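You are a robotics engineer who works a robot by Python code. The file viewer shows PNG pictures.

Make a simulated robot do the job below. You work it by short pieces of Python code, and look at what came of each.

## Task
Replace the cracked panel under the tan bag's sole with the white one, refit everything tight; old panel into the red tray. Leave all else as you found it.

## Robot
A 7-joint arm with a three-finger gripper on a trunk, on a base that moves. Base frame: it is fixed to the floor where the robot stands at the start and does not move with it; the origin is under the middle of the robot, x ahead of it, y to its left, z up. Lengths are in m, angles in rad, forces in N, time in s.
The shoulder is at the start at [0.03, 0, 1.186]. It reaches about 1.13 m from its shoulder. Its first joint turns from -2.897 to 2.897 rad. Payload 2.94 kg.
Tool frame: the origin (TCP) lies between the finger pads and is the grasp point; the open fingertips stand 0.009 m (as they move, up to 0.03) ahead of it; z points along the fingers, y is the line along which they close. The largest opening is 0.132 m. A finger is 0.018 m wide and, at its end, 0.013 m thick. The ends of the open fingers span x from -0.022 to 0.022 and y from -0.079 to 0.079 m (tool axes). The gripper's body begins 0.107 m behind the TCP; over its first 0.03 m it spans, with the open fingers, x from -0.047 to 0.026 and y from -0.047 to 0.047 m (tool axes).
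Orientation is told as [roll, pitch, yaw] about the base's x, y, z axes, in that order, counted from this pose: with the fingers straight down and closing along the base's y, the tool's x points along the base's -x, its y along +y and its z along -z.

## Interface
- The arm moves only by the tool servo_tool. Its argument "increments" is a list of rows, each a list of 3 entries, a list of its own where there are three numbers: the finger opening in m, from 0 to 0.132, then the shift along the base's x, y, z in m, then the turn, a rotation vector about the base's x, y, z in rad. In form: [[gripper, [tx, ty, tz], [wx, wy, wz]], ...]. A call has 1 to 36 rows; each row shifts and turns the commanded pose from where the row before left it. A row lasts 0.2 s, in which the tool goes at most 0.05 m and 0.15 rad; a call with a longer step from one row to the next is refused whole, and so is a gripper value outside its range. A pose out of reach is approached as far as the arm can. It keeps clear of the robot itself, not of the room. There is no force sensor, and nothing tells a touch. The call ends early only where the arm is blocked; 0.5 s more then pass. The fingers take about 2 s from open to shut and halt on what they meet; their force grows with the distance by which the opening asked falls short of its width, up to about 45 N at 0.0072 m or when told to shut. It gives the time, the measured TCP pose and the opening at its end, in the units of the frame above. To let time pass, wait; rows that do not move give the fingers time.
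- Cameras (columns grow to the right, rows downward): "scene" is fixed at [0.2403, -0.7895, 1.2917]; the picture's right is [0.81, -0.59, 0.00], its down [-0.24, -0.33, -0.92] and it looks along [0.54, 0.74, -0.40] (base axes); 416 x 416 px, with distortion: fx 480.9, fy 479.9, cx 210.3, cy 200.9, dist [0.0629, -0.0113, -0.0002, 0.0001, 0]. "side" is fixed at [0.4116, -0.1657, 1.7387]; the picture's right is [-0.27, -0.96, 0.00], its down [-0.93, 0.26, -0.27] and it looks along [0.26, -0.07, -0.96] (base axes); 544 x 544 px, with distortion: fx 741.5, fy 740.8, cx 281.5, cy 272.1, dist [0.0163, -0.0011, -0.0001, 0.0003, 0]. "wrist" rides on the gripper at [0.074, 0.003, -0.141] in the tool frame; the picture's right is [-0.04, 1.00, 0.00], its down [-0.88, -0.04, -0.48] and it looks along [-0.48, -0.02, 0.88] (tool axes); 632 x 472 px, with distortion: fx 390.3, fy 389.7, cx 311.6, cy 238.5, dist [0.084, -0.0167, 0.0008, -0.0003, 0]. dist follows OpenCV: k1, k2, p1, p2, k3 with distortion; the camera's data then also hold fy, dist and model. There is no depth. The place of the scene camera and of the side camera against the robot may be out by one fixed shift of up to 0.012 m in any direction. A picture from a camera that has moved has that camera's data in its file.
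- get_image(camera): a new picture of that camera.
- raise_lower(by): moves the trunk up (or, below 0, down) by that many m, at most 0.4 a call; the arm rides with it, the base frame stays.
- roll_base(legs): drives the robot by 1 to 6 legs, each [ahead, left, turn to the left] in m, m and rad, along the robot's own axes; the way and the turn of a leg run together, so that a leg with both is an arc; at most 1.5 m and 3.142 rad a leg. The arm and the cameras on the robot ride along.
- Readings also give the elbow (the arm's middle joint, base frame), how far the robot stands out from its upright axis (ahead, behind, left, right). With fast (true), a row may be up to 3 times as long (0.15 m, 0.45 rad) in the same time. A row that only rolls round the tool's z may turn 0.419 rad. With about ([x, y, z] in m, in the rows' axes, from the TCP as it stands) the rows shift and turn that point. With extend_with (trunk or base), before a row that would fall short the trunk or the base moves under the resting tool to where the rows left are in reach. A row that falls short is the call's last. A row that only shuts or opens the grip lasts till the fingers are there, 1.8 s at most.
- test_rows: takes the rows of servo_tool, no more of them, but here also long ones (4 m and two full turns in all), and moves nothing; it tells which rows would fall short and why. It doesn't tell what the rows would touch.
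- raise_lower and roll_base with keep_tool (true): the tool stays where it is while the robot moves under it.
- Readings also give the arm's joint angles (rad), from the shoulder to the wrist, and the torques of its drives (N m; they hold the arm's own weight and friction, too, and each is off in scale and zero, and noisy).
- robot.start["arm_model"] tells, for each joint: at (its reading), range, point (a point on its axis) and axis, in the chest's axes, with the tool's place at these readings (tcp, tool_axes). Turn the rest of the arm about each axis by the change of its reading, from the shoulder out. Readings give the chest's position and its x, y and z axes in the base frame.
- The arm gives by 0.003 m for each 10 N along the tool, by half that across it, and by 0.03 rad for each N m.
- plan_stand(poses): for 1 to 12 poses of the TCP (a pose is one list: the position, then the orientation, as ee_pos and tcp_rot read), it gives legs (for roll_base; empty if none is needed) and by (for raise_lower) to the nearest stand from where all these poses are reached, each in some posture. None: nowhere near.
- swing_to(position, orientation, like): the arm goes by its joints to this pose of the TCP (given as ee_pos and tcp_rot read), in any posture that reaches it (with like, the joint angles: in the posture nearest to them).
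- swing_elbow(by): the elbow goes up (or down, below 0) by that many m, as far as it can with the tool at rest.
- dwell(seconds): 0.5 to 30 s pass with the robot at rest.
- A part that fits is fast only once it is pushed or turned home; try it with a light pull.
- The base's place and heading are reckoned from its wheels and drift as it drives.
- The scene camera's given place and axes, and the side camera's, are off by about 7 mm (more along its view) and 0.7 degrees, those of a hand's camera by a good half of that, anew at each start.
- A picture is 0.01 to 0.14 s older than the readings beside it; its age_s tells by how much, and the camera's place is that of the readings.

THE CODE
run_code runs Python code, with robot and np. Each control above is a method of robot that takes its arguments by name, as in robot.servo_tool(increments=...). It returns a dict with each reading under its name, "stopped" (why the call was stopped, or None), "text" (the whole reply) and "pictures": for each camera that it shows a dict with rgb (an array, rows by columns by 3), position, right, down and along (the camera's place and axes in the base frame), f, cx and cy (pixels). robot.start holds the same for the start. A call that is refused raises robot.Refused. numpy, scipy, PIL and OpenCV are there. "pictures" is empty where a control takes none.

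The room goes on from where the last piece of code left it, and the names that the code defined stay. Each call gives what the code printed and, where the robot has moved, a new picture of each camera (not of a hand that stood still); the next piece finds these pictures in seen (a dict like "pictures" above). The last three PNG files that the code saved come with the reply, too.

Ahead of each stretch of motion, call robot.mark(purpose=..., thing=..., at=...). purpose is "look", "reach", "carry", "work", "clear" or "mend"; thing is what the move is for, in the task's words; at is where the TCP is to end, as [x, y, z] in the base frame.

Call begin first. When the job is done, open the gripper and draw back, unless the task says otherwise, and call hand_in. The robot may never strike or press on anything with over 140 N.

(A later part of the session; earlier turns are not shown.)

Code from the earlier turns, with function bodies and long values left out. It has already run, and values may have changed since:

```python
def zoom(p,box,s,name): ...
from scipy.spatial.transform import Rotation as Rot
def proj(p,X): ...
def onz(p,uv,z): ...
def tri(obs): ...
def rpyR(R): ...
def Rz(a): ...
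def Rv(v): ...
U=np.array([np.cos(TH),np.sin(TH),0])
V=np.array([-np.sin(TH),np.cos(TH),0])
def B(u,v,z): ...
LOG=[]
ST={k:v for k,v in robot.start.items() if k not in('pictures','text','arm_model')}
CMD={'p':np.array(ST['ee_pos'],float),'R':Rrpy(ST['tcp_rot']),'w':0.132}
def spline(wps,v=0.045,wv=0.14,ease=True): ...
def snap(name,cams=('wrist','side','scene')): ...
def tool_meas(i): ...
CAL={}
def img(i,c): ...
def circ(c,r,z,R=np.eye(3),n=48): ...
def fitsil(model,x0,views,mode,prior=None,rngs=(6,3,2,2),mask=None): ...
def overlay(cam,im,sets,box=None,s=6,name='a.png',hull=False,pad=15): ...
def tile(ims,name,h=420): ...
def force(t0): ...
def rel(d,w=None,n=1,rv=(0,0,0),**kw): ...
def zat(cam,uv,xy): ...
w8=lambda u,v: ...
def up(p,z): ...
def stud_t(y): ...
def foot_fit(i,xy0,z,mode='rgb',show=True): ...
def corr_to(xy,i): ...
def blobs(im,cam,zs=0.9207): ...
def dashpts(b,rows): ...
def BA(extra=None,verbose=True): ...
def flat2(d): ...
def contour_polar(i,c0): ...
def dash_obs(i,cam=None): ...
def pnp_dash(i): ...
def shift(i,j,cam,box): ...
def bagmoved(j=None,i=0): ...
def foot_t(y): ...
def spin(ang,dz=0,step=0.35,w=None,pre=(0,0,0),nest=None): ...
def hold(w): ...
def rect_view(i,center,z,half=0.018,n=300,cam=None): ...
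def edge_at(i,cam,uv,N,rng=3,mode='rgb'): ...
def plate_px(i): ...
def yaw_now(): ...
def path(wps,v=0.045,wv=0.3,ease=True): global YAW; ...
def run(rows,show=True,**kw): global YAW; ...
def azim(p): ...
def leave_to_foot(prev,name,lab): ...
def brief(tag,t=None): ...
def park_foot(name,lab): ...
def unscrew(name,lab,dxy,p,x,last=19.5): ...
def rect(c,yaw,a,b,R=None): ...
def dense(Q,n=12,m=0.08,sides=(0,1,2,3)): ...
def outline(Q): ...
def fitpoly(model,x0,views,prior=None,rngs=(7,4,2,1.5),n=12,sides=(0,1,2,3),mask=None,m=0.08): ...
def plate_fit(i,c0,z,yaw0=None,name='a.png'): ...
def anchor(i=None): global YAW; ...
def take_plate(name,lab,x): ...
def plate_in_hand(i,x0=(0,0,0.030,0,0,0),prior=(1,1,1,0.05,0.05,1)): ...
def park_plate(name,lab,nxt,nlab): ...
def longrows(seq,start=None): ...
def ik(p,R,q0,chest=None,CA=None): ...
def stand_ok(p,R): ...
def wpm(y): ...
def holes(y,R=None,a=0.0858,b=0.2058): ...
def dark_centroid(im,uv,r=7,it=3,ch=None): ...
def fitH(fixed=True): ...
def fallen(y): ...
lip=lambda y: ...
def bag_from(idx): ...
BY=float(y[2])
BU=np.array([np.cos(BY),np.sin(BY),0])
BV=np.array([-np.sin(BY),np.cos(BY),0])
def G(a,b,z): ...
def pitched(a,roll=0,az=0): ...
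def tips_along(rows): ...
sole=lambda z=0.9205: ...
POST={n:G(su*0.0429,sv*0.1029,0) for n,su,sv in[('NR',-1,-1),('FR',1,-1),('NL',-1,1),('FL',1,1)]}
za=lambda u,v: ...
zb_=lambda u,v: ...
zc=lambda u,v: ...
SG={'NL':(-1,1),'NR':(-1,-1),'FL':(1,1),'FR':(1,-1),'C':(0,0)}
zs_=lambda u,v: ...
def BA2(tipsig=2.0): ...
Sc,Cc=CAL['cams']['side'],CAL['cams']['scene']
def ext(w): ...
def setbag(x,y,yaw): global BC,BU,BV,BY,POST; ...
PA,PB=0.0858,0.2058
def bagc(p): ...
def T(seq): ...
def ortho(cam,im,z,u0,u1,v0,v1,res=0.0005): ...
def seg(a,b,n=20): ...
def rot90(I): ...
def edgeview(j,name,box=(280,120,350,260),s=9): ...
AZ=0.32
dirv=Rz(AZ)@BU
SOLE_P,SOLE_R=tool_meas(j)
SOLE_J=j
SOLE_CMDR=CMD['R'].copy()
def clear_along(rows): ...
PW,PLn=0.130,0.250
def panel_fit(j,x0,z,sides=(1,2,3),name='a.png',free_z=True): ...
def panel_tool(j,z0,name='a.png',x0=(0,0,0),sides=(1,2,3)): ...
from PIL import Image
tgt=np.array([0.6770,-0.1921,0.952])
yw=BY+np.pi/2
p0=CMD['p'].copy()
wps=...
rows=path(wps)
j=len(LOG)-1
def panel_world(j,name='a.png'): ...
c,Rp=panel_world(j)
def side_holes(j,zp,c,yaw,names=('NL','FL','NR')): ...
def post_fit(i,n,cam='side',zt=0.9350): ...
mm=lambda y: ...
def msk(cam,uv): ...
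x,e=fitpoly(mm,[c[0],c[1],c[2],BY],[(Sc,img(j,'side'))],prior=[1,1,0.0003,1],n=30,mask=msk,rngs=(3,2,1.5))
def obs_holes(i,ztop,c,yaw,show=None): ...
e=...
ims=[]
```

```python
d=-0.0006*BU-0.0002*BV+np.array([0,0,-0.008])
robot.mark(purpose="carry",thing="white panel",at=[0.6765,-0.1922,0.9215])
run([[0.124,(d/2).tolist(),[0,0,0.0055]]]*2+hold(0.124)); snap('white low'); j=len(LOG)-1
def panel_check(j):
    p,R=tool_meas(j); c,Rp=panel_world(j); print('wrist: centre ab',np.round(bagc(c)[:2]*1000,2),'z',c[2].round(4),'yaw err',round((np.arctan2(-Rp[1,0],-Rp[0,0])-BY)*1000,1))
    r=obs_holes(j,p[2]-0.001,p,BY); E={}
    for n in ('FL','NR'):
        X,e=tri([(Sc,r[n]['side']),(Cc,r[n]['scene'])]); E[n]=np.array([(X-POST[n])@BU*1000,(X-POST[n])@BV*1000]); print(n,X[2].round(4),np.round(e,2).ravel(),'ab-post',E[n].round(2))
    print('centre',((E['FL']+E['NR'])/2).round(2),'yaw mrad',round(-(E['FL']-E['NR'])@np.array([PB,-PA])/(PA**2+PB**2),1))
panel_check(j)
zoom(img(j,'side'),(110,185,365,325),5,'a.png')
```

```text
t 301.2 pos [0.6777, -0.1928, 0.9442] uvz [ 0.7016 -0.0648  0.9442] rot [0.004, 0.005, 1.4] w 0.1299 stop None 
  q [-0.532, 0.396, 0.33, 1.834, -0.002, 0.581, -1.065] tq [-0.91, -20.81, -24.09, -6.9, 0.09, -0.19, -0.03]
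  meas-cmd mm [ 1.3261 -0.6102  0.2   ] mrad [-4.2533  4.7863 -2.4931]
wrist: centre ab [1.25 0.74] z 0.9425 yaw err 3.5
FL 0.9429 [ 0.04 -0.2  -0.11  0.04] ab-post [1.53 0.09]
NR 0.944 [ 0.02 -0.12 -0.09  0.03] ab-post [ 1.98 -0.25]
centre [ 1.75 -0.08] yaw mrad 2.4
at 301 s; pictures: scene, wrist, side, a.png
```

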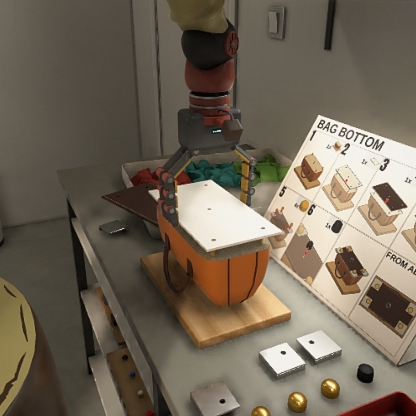

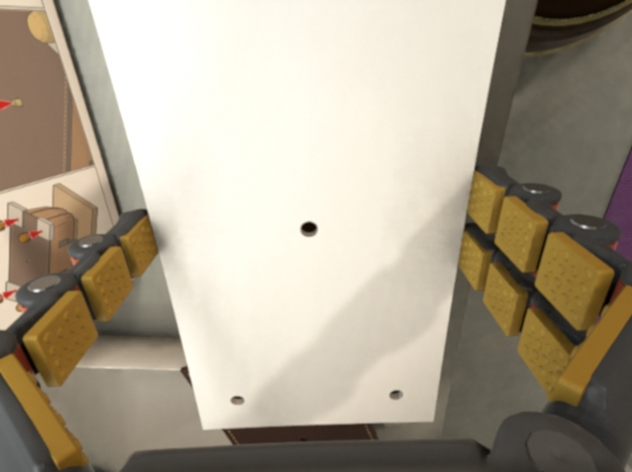

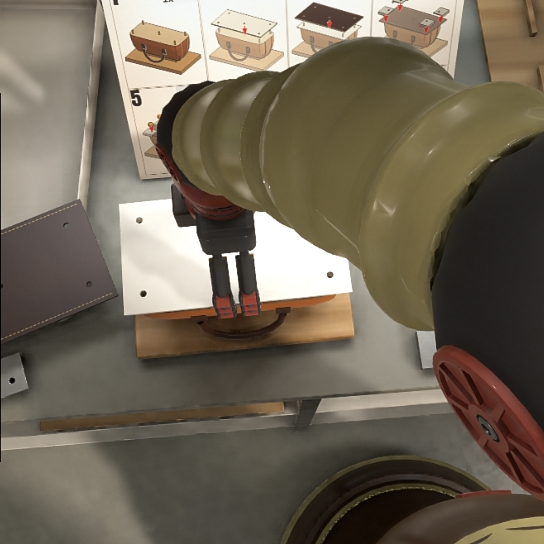

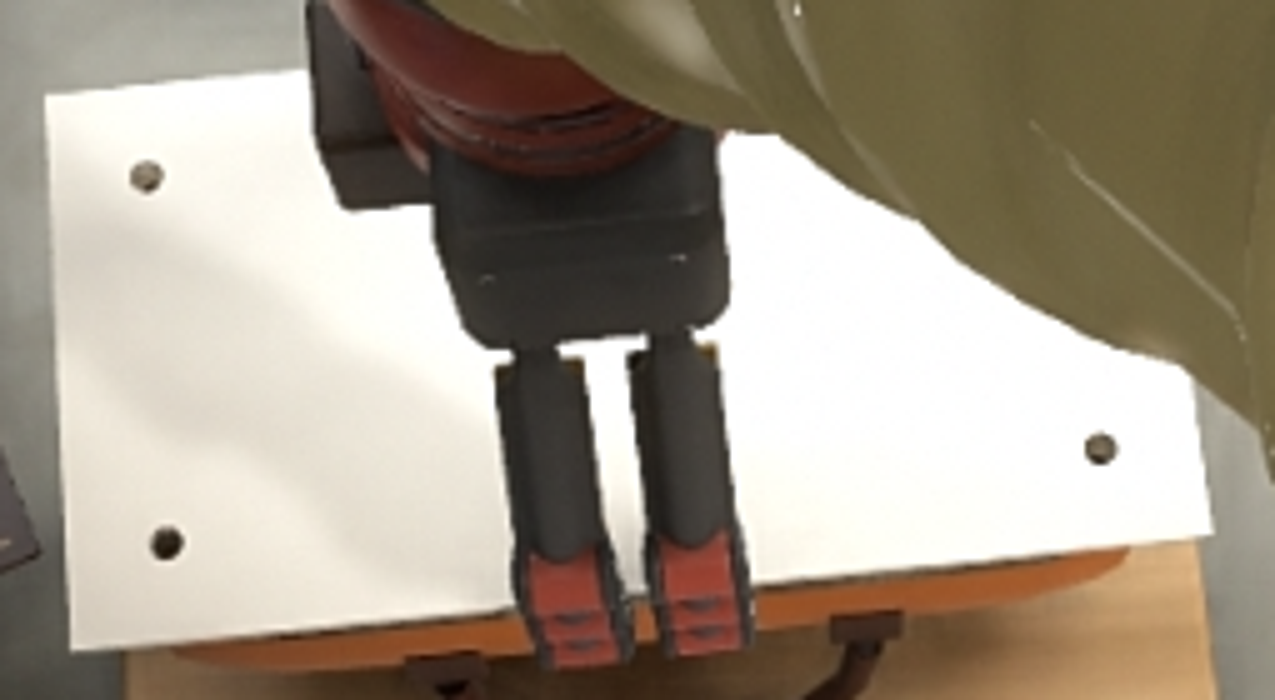

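```python
t0=ST['joint torques']
d=-0.0009*BU+0.0003*BV
run([[0.124,(d+[0,0,-0.001]).tolist(),[0,0,-0.002]]]+[[0.124,[0,0,-0.002],[0,0,0]]]*3,show=False); brief('down',t0)
snap('white on tips'); j=len(LOG)-1
print(panel_tool(j,0.002,name=None))
zoom(img(j,'side'),(110,185,365,325),5,'a.png')
```

```text
down z 0.9369 w 0.1299 q7 -1.063 tq7 0.04 err [ 1.1 -0.7 -0.1] yawerr -0.5 F [ 0.5 -0.2 -0.2] None
(array([-0.0003,  0.0001,  0.0021,  0.0041,  0.0042,  0.0032]), np.float64(0.08043741671258431))
at 302 s; pictures: scene, wrist, side, a.png
```

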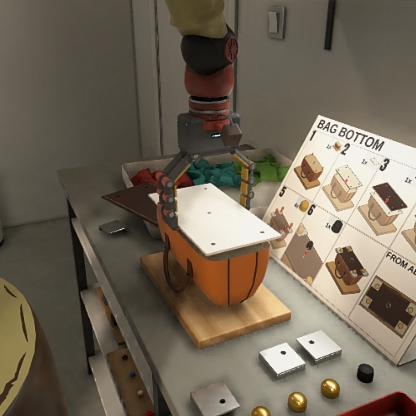

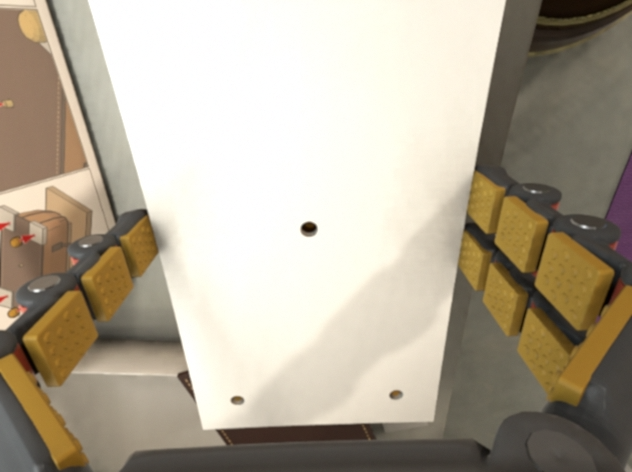

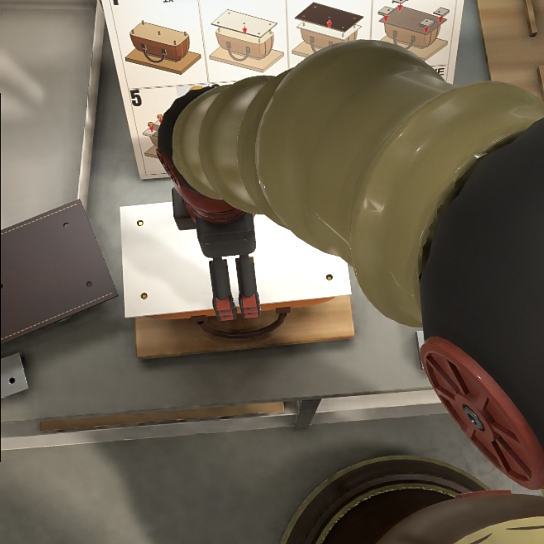

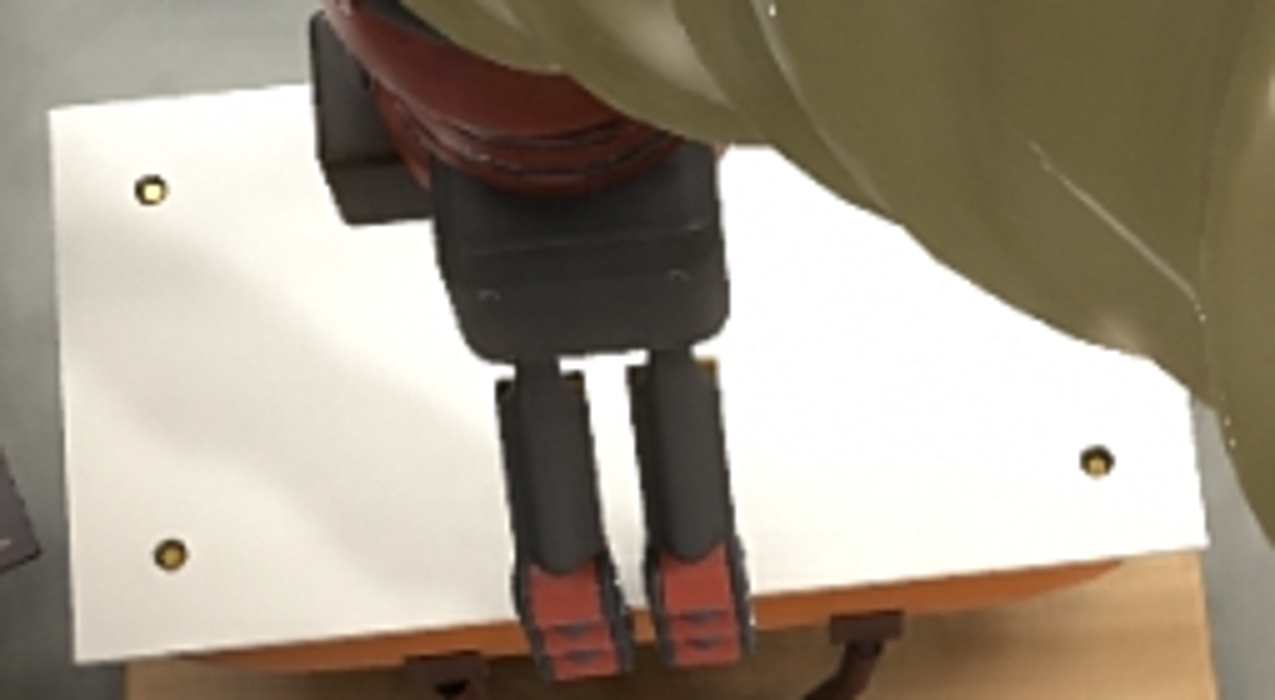

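```python
robot.mark(purpose="work",thing="white panel",at=up(CMD['p'],0.9205).tolist())
run([[0.124,[0,0,-0.003],[0,0,0]]]*4,show=False); brief('down',t0)
if force(t0)[2]>-4:
    run([[0.124,[0,0,-0.0015],[0,0,0]]]*3,show=False); brief('seat',t0)
snap('white seated'); j=len(LOG)-1
print(panel_tool(j,0.002,name=None), panel_world(j)[0])
zoom(img(j,'scene'),(140,165,290,275),7,'a.png')
```

```text
down z 0.926 w 0.1299 q7 -1.061 tq7 -0.07 err [2.2 0.6 1. ] yawerr -0.5 F [ 1.1 -0.  -1. ] None
seat z 0.9223 w 0.1299 q7 -1.072 tq7 0.13 err [ 1.5 -0.7  1.8] yawerr -2.5 F [ 1.1 -1.3 -0.8] None
(array([-0.0001,  0.0001,  0.002 ,  0.0041,  0.0049,  0.0023]), np.float64(0.07438362008338117)) [ 0.6768 -0.1918  0.92  ]
at 304 s; pictures: scene, wrist, side, a.png
```

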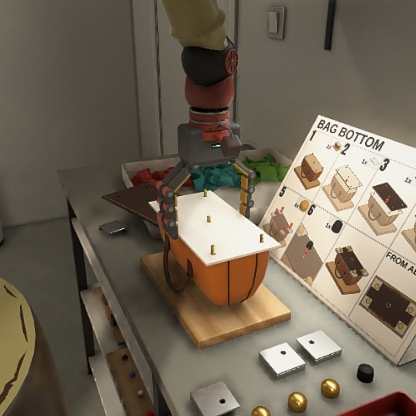

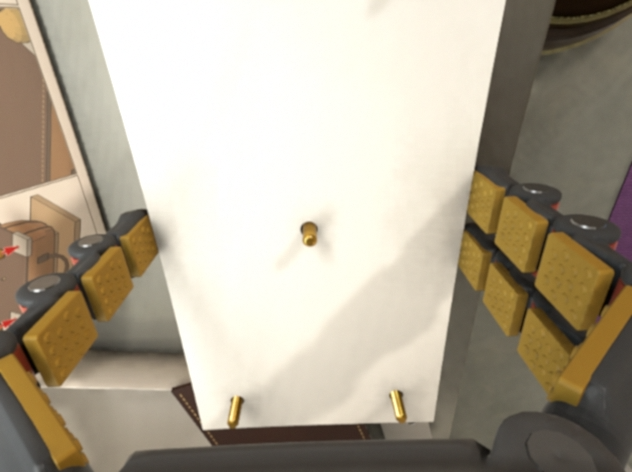

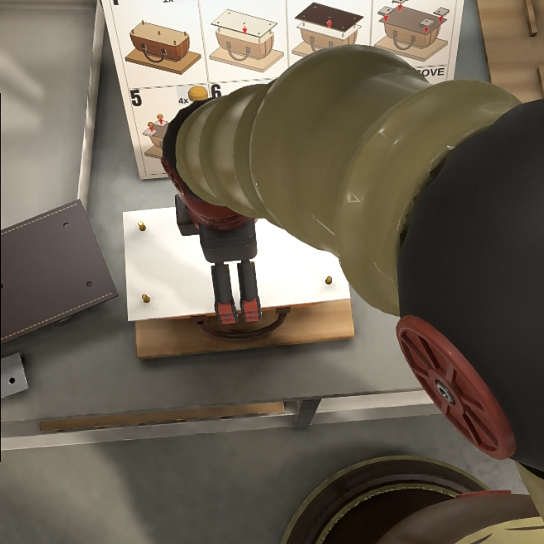

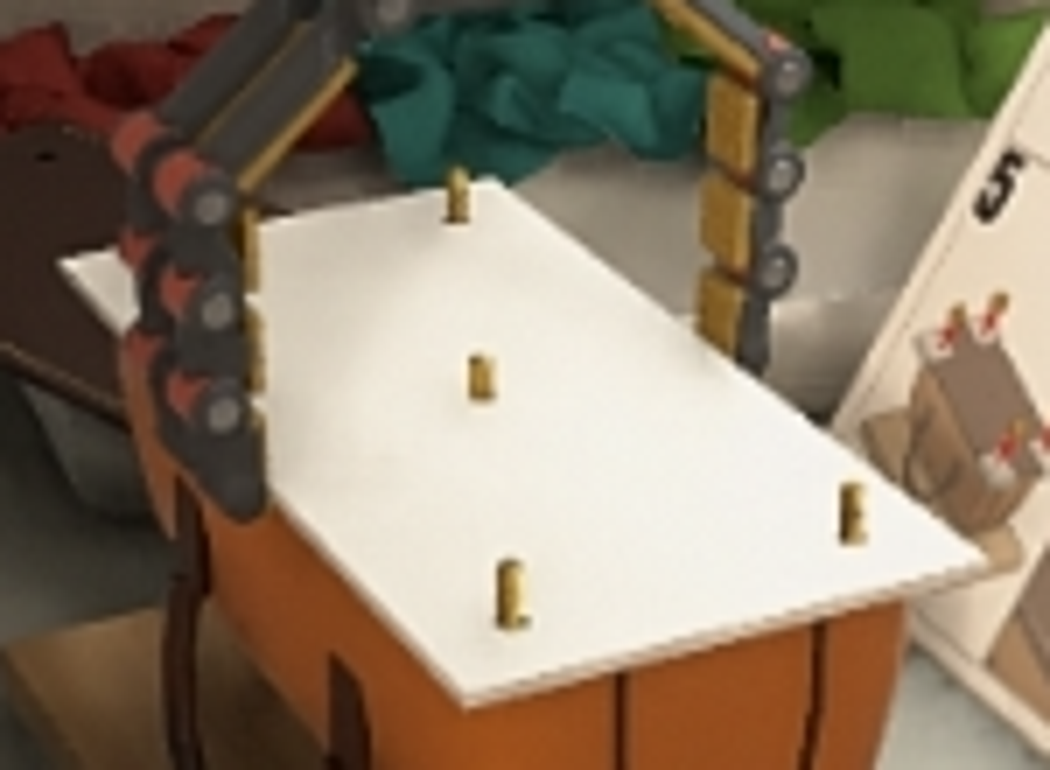

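```python
run([[0.124,[0,0,-0.0015],[0,0,0]]]+hold(0.124),show=False); brief('seat',t0)
robot.mark(purpose="clear",thing="white panel",at=up(CMD['p'],0.96).tolist())
run([[0.132,[0,0,0],[0,0,0]]]+hold(0.132),show=False); brief('open',t0)
snap('white released')
print(SOLE_P,SOLE_J,dirv,AZ, rpyR(SOLE_R)); print(SOLE_CMDR)
for i in range(113,121):
    st=LOG[i][2]; print(i,LOG[i][0],tool_meas(i)[0],'cmd',st['cmdp'],st['cmdw'],st['gripper_width'],st['joint angles'],np.round(Rot.from_matrix(tool_meas(i)[1]@st['cmdR'].T).as_rotvec()*1000,1))
print(shift(120,len(LOG)-1,'side',(55,210,80,235)),shift(120,len(LOG)-1,'scene',(105,185,150,210)))
tile([img(119,'side'),img(120,'side'),img(133,'side')],'a.png',544)
tile([img(115,'wrist'),img(119,'wrist'),img(120,'wrist')],'b.png',472)
```

```text
seat z 0.9213 w 0.1299 q7 -1.072 tq7 -0.1 err [1.1 0.5 2.3] yawerr -2.5 F [ 0.7  0.2 -3.1] None
open z 0.92 w 0.1319 q7 -1.072 tq7 -0.01 err [ 0.9 -0.1  1. ] yawerr -2.5 F [ 1.2 -0.1 -2.1] None
[0.6546 0.0848 0.8271] 120 [0.9901 0.1402 0.    ] 0.32 [-1.5788 -0.001   1.7094]
[[ 0.1402  0.0119  0.99  ]
 [-0.9901  0.0017  0.1402]
 [ 0.     -0.9999  0.012 ]]
113 pre pinch [ 0.5701 -0.1721  0.9227] cmd [ 0.5702 -0.1732  0.9218] 0.014 0.0137 [-1.272, 0.061, 1.649, 1.428, -1.89, 1.571, 1.573] [-0.5  0.1  2.9]
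114 pinch in [ 0.5839 -0.1769  0.9209] cmd [ 0.5847 -0.1758  0.921 ] 0.009 0.0086 [-1.218, 0.099, 1.628, 1.421, -1.943, 1.573, 1.578] [-1.   1.8  1.9]
115 sole pinched [ 0.5863 -0.1767  0.9213] cmd [ 0.5861 -0.1761  0.9208] 0.0 0.0039 [-1.213, 0.101, 1.628, 1.417, -1.95, 1.573, 1.578] [-1.4  1.6  1.6]
116 sole lift 6 [ 0.5859 -0.1773  0.9259] cmd [ 0.5861 -0.1761  0.9268] 0.0 0.0039 [-1.213, 0.079, 1.62, 1.442, -1.95, 1.564, 1.569] [-1.5  7.1  2.4]
117 sole clear [ 0.5917 -0.1544  0.9629] cmd [ 0.5925 -0.1519  0.9626] 0.0 0.0039 [-1.232, -0.003, 1.562, 1.517, -1.955, 1.543, 1.515] [ 3.6  2.8 -1.6]
118 sole over rim [0.6553 0.0852 0.8525] cmd [0.6549 0.0862 0.852 ] 0.0 0.0039 [-1.292, 0.658, 1.258, 1.009, -2.176, 1.449, 1.401] [ 5.9  1.9 -0.1]
119 sole on rim [0.6551 0.0848 0.8271] cmd [0.6553 0.0852 0.8282] 0.0 0.0039 [-1.292, 0.744, 1.244, 0.949, -2.178, 1.466, 1.408] [ 1.8  3.6 -3.3]
120 sole released [0.6546 0.0848 0.8271] cmd [0.6553 0.0852 0.8282] 0.011 0.0109 [-1.293, 0.742, 1.244, 0.951, -2.178, 1.464, 1.408] [ 0.5  4.1 -2.1]
[0.02 0.02] [-0.02 -0.01]
at 306 s; pictures: scene, wrist, side, a.png, b.png
```

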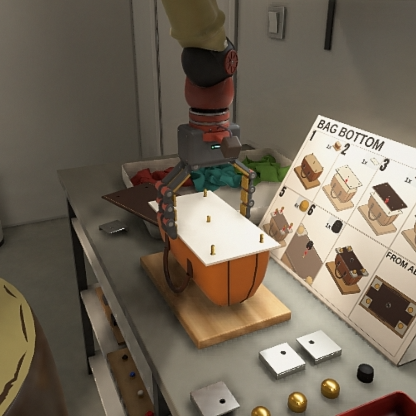

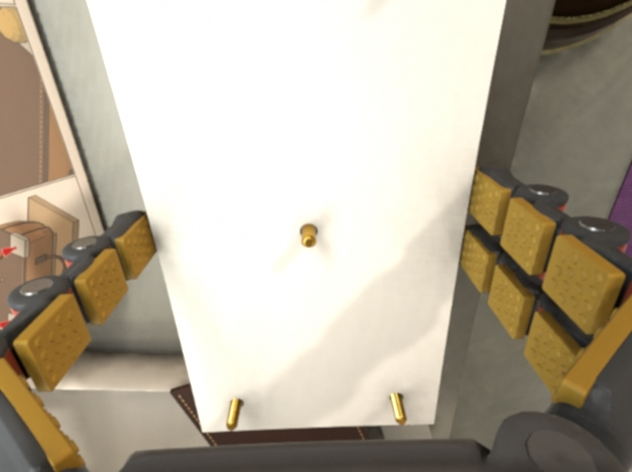

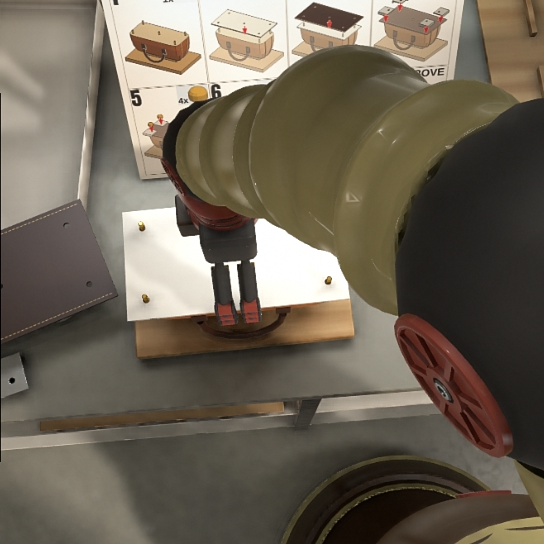

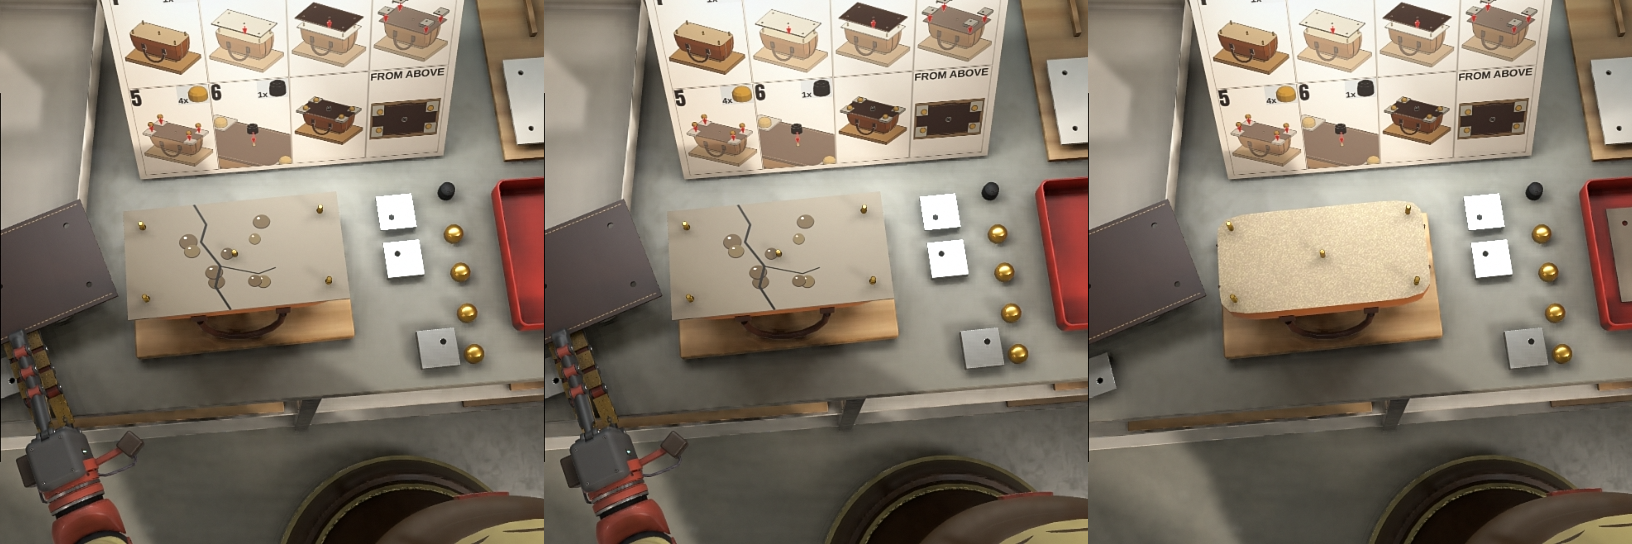

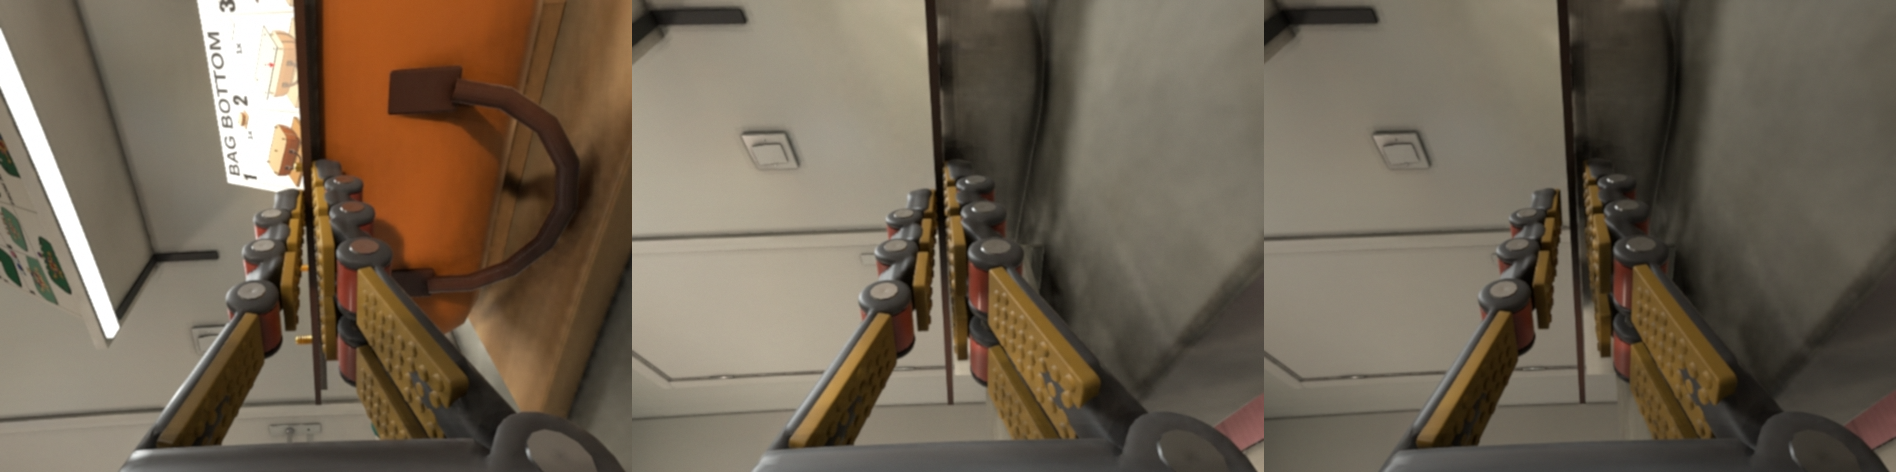

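```python
print(np.round(Rot.from_matrix(pitched(np.pi/2,1.5*np.pi,0)@CMD['R'].T).as_rotvec(),3))
SP=LOG[120][2]['cmdp'].copy()
RS=SOLE_CMDR
wps=[(up(CMD['p'],0.945),None,0.132,0.015),(up(CMD['p'],0.985),None,0.132),(G(-0.02,0.04,1.0),pitched(1.25,1.5*np.pi,0.05),0.06),(B(0.60,0.12,0.97),pitched(0.55,1.5*np.pi,0.24),0.011),(SP-0.026*dirv+[0,0,0.04],RS,0.011),(SP-0.020*dirv+[0,0,-0.0005],RS,0.011,0.025)]
rows=spline(wps); print(len(rows)); print(robot.test_rows(increments=rows)['text'])
```

```text
[-0.    -0.    -0.009]
17
every row is in reach
at 306 s; pictures: scene, wrist, side
```

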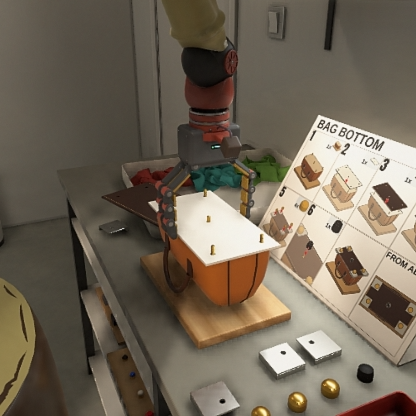

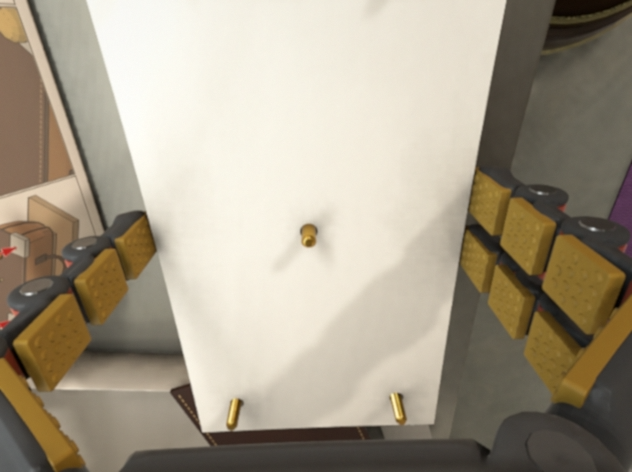

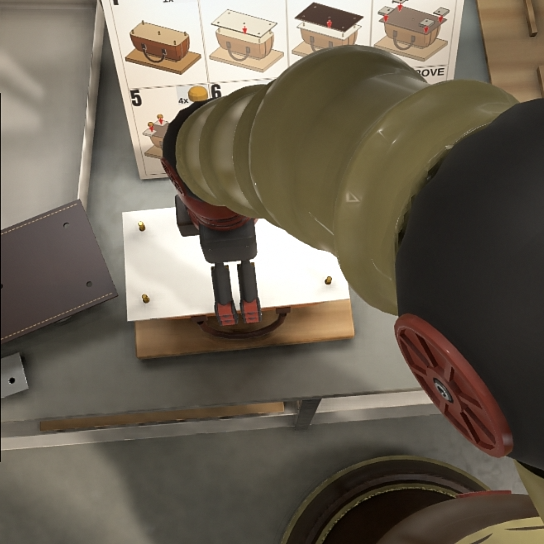

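```python
wps=[(up(CMD['p'],0.945),None,0.132,0.015),(up(CMD['p'],0.985),None,0.132),(G(-0.02,0.04,1.0),pitched(1.25,1.5*np.pi,0.05),0.011),(B(0.60,0.12,0.97),pitched(0.55,1.5*np.pi,0.24),0.011),(SP-0.028*dirv+[0,0,0.04],RS,0.011),(SP-0.016*dirv+[0,0,-0.0005],RS,0.011,0.025)]
rows=spline(wps,wv=0.12); print(len(rows),[r[0] for r in rows]); 
run(rows[:4],show=False) if False else None
robot.mark(purpose="reach",thing="sole",at=SP.tolist())
run(rows); snap('pre sole 2'); j=len(LOG)-1
print(tool_meas(j)[0]-SOLE_P, Rot.from_matrix(tool_meas(j)[1]@SOLE_R.T).as_rotvec()*1000)
tile([img(120,'wrist')[100:330,230:400],img(j,'wrist')[100:330,230:400]],'a.png',920)
```

```text
19 [0.132, 0.132, 0.132, 0.011, 0.011, 0.011, 0.011, 0.011, 0.011, 0.011, 0.011, 0.011, 0.011, 0.011, 0.011, 0.011, 0.011, 0.011, 0.011]
t 310.2 pos [0.6399, 0.0822, 0.8285] uvz [0.6139 0.1985 0.8285] rot [-1.58, -0.01, 1.708] w 0.011 stop None 
  q [-1.319, 0.641, 1.475, 0.752, -2.142, 1.435, 1.353] tq [-0.15, -21.25, -20.46, -6.63, -0.64, 1.42, -0.05]
  meas-cmd mm [ 0.4174 -0.7586  0.766 ] mrad [ 9.5163  4.1543 -3.4691]
[-0.0146 -0.0019  0.0014] [ 8.3677 -0.518  -1.0327]
at 310 s; pictures: scene, wrist, side, a.png
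```

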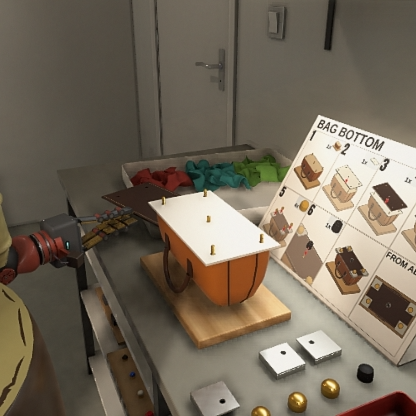

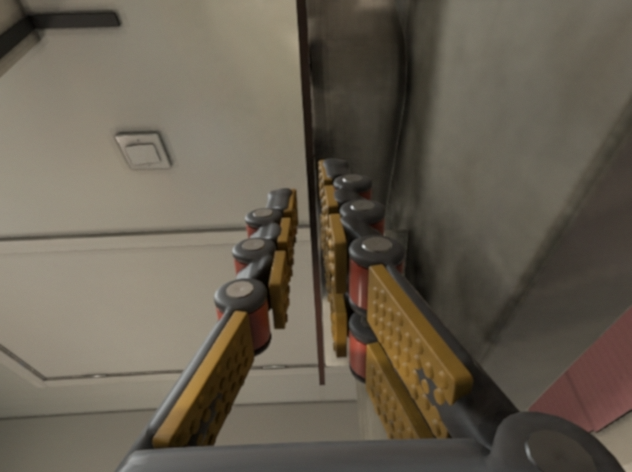

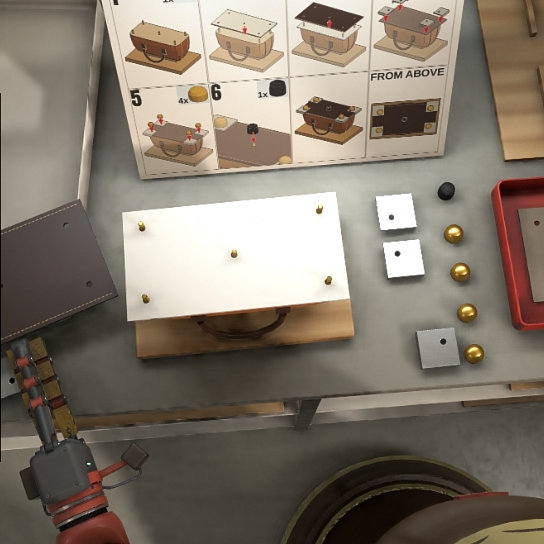

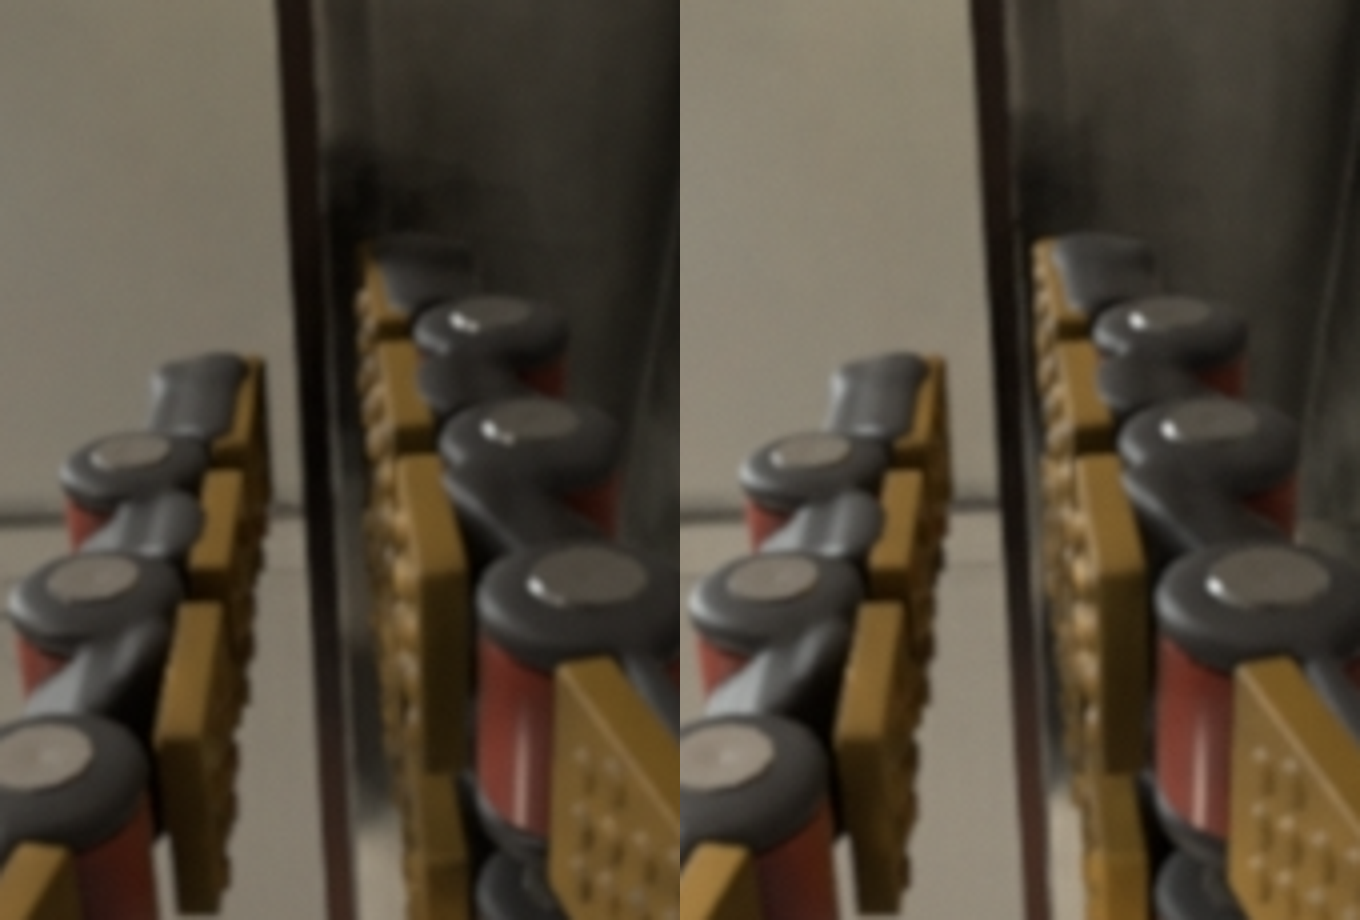

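```python
d=np.array([0.0146,0.0019,-0.0012]); w=-dirv*0.007
run([[0.011,(d*f).tolist(),(w*f).tolist()] for f in (0.4,0.35,0.25)]+hold(0.011)); snap('sole in 2'); j=len(LOG)-1
print(tool_meas(j)[0]-SOLE_P, Rot.from_matrix(tool_meas(j)[1]@SOLE_R.T).as_rotvec()*1000)
print('side fingers',shift(120,j,'side',(12,335,50,385)),'body',shift(120,j,'side',(30,425,90,480)),'scene',shift(120,j,'scene',(95,210,135,240)),'sole',shift(120,j,'side',(55,210,80,235)))
print('wrist end', edge_at(120,'wrist',[[319.5,401]],[0,1],4),edge_at(j,'wrist',[[319.5,401]],[0,1],4),edge_at(119,'wrist',[[319.5,401]],[0,1],4))
tile([img(120,'wrist')[100:420,230:400],img(j,'wrist')[100:420,230:400]],'a.png',960)
tile([img(120,'side')[300:400,0:80],img(j,'side')[300:400,0:80]],'b.png',900)
```

```text
t 311.3 pos [0.655, 0.0856, 0.8281] uvz [0.6281 0.2046 0.8281] rot [-1.581, 0.005, 1.707] w 0.011 stop None 
  q [-1.293, 0.654, 1.456, 0.742, -2.166, 1.417, 1.332] tq [-0.02, -20.85, -19.95, -6.8, -0.64, 1.39, -0.07]
  meas-cmd mm [0.9174 0.7414 1.566 ] mrad [ 1.733   2.0551 -4.4939]
[0.0008 0.0006 0.0015] [-4.8724 -2.9373 -2.2896]
side fingers [-0.36 -0.27] body [-0.61 -0.02] scene [-0.05 -0.33] sole [0.01 0.01]
wrist end [403.3198] [403.9334] [404.0983]
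at 311 s; pictures: scene, wrist, side, a.png, b.png
```

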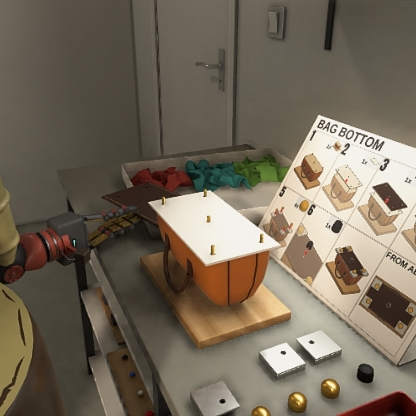

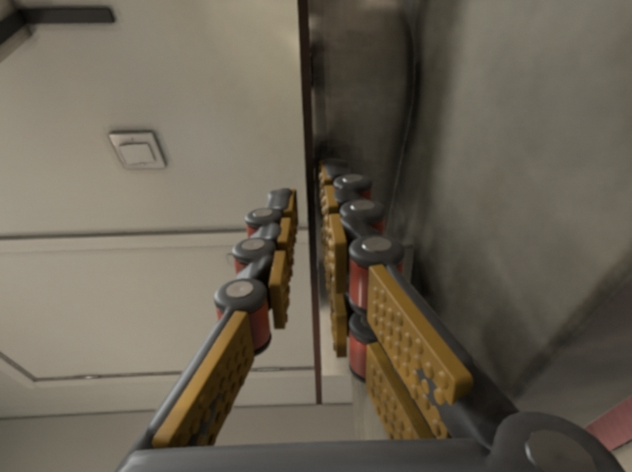

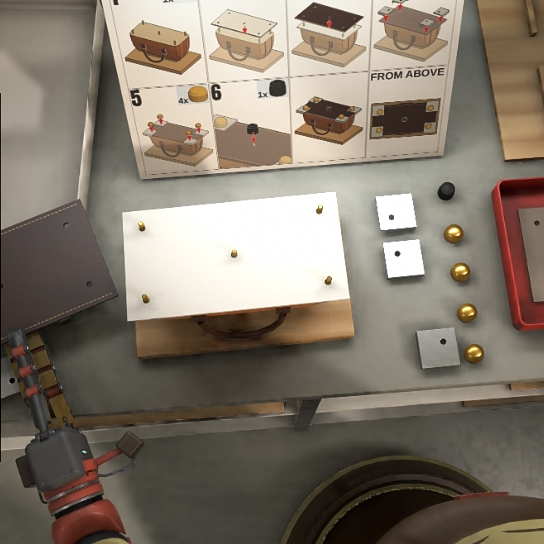

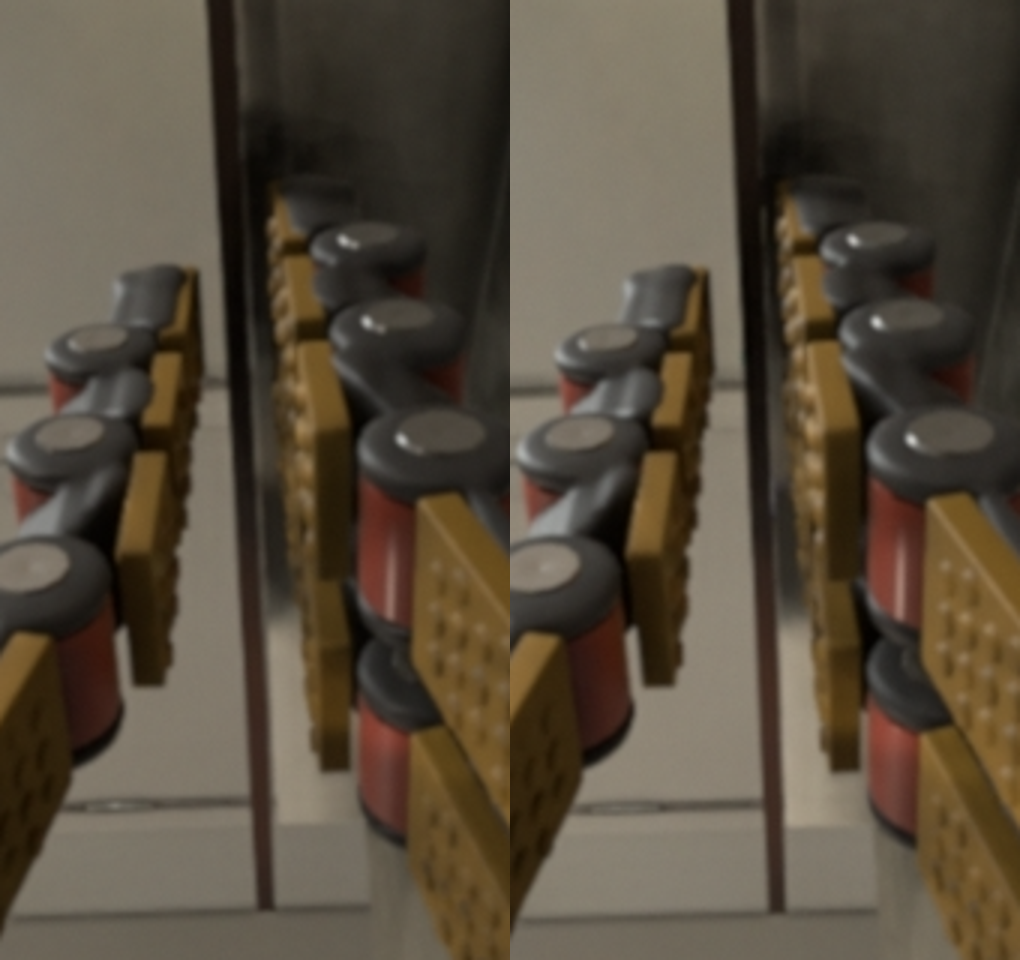

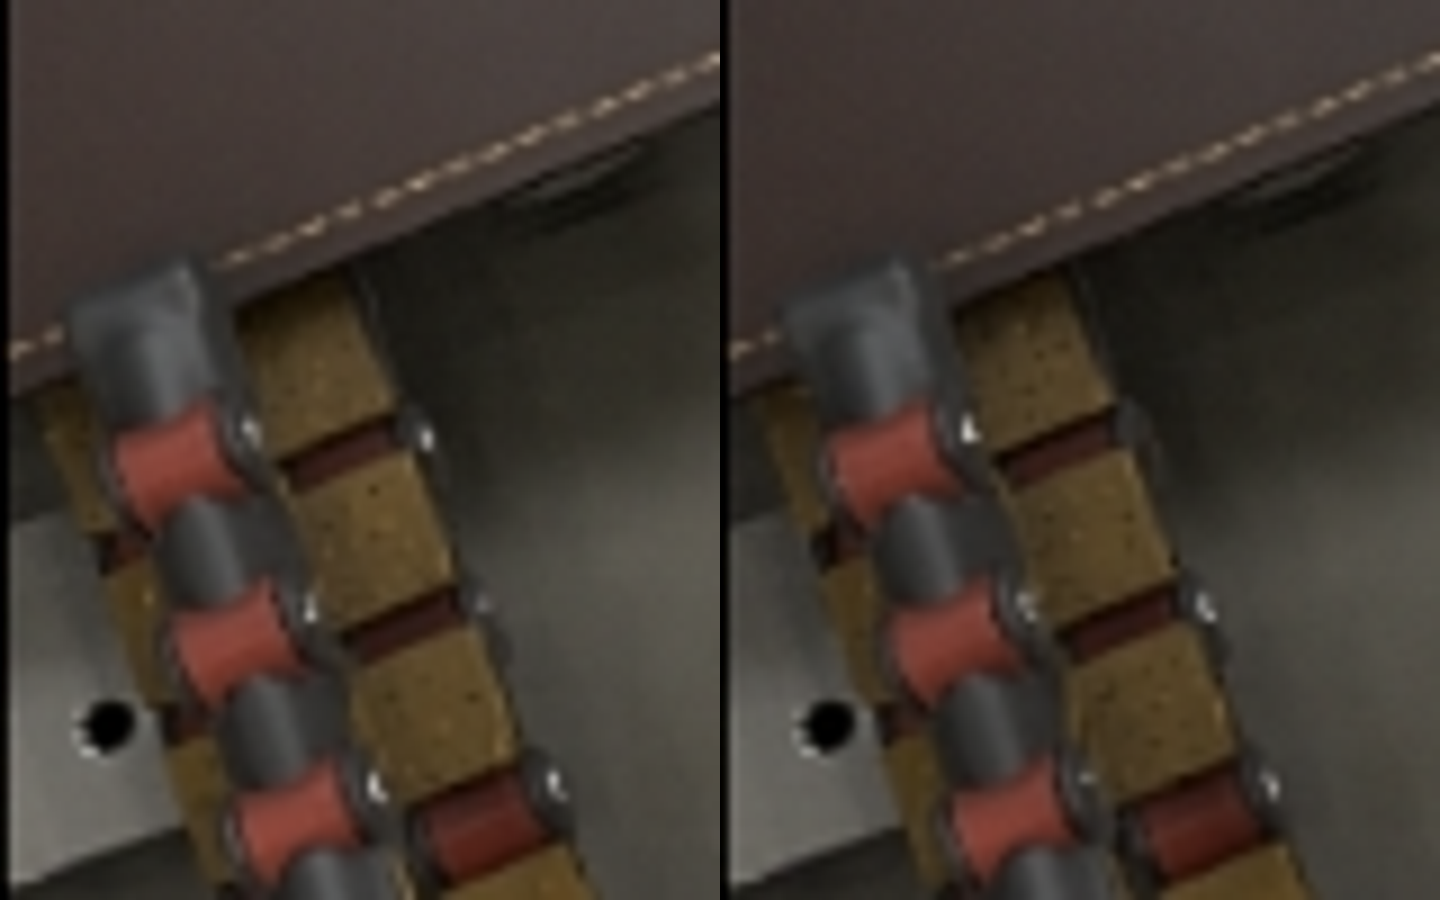

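```python
run([[0.011,(-0.0003*dirv+[0,0,-0.0006]).tolist(),(dirv*0.003).tolist()],[0.0,[0,0,0],[0,0,0]]]+hold(0.0)*2,show=False); brief('pinch'); snap('sole pinched 2'); j=len(LOG)-1
print('wrist end', edge_at(j,'wrist',[[319.5,401]],[0,1],4),edge_at(119,'wrist',[[319.5,401]],[0,1],4),edge_at(117,'wrist',[[319.5,401]],[0,1],4))
if ST['gripper_width']>0.003:
    robot.mark(purpose="carry",thing="sole",at=G(-0.0915,0,0.945).tolist())
    run(spline([(up(CMD['p'],0.852),None,0.0,0.008)])); snap('sole lifted 2'); j=len(LOG)-1
    print('wrist end', edge_at(j,'wrist',[[319.5,401]],[0,1],4),edge_at(118,'wrist',[[319.5,401]],[0,1],4))
    tile([img(118,'wrist')[0:420,230:400],img(j,'wrist')[0:420,230:400]],'a.png',1050)
```

```text
pinch z 0.8283 w 0.0039 q7 1.339 tq7 -0.05 err [ 0.9 -0.2  2.4] yawerr -5.5 F  None
wrist end [403.3691] [404.0983] [404.1865]
t 314.3 pos [0.654, 0.0854, 0.852] uvz [0.6271 0.2042 0.852 ] rot [-1.581, 0.0, 1.706] w 0.0039 stop None 
  q [-1.293, 0.572, 1.471, 0.794, -2.164, 1.41, 1.325] tq [-0.8, -20.9, -21.87, -7.09, -0.67, 1.73, -0.04]
  meas-cmd mm [0.2144 0.5835 0.    ] mrad [ 3.715   2.3293 -5.4867]
wrist end [403.3958] [404.1052]
at 314 s; pictures: scene, wrist, side, a.png
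```

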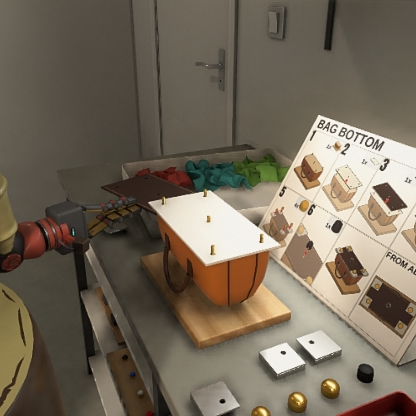

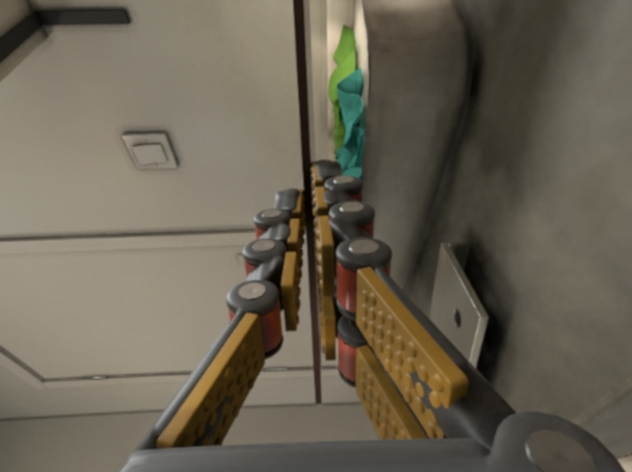

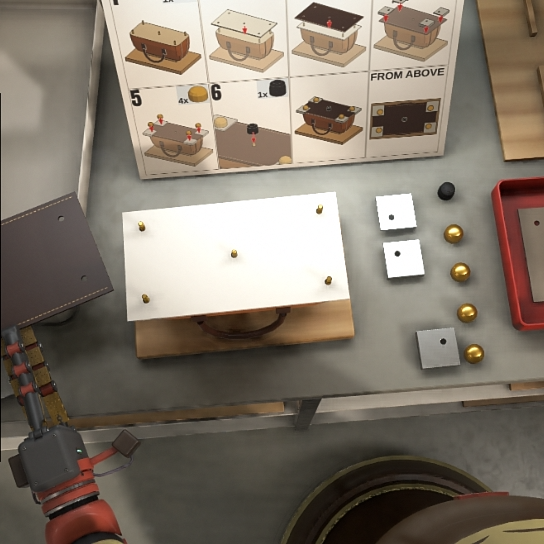

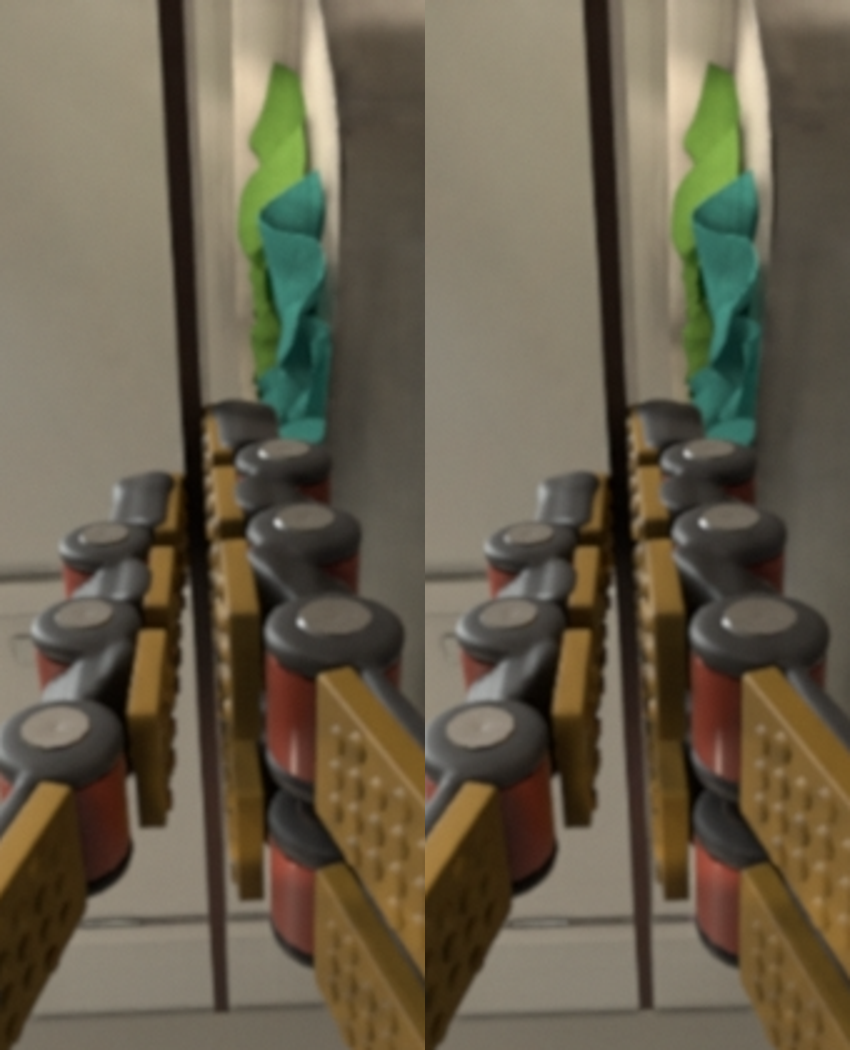

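```python
RP2=pitched(-0.015,1.5*np.pi,0)
tgt=G(-0.0915,0,0.948)
p0=CMD['p'].copy()
wps=[(up(p0,0.94),None,0.0,0.03),(up(p0,0.965)-V*0.02-U*0.005,pitched(-0.015,1.5*np.pi,0.29),0.0,0.03),(up(tgt,0.963)+BV*0.02,pitched(-0.015,1.5*np.pi,0.02),0.0,0.035),(tgt,RP2,0.0,0.012)]
rows=spline(wps,wv=0.08); print(len(rows),robot.test_rows(increments=rows)['text'])
run(rows); snap('sole over posts'); j=len(LOG)-1
zoom(img(j,'side'),(110,175,365,335),5,'a.png')
print('wrist end', edge_at(j,'wrist',[[319.5,401]],[0,1],4))
```

```text
14 every row is in reach
t 317.5 pos [0.5872, -0.1769, 0.9491] uvz [ 0.6097 -0.0659  0.9491] rot [-1.582, -0.002, 1.388] w 0.0039 stop None 
  q [-1.215, -0.061, 1.681, 1.45, -1.943, 1.557, 1.51] tq [-0.93, -11.32, -20.26, -3.56, -0.14, 1.91, -0.08]
  meas-cmd mm [ 1.2716 -0.8735  1.1   ] mrad [ 2.6509  3.3741 -3.4793]
wrist end [403.6498]
at 318 s; pictures: scene, wrist, side, a.png
```

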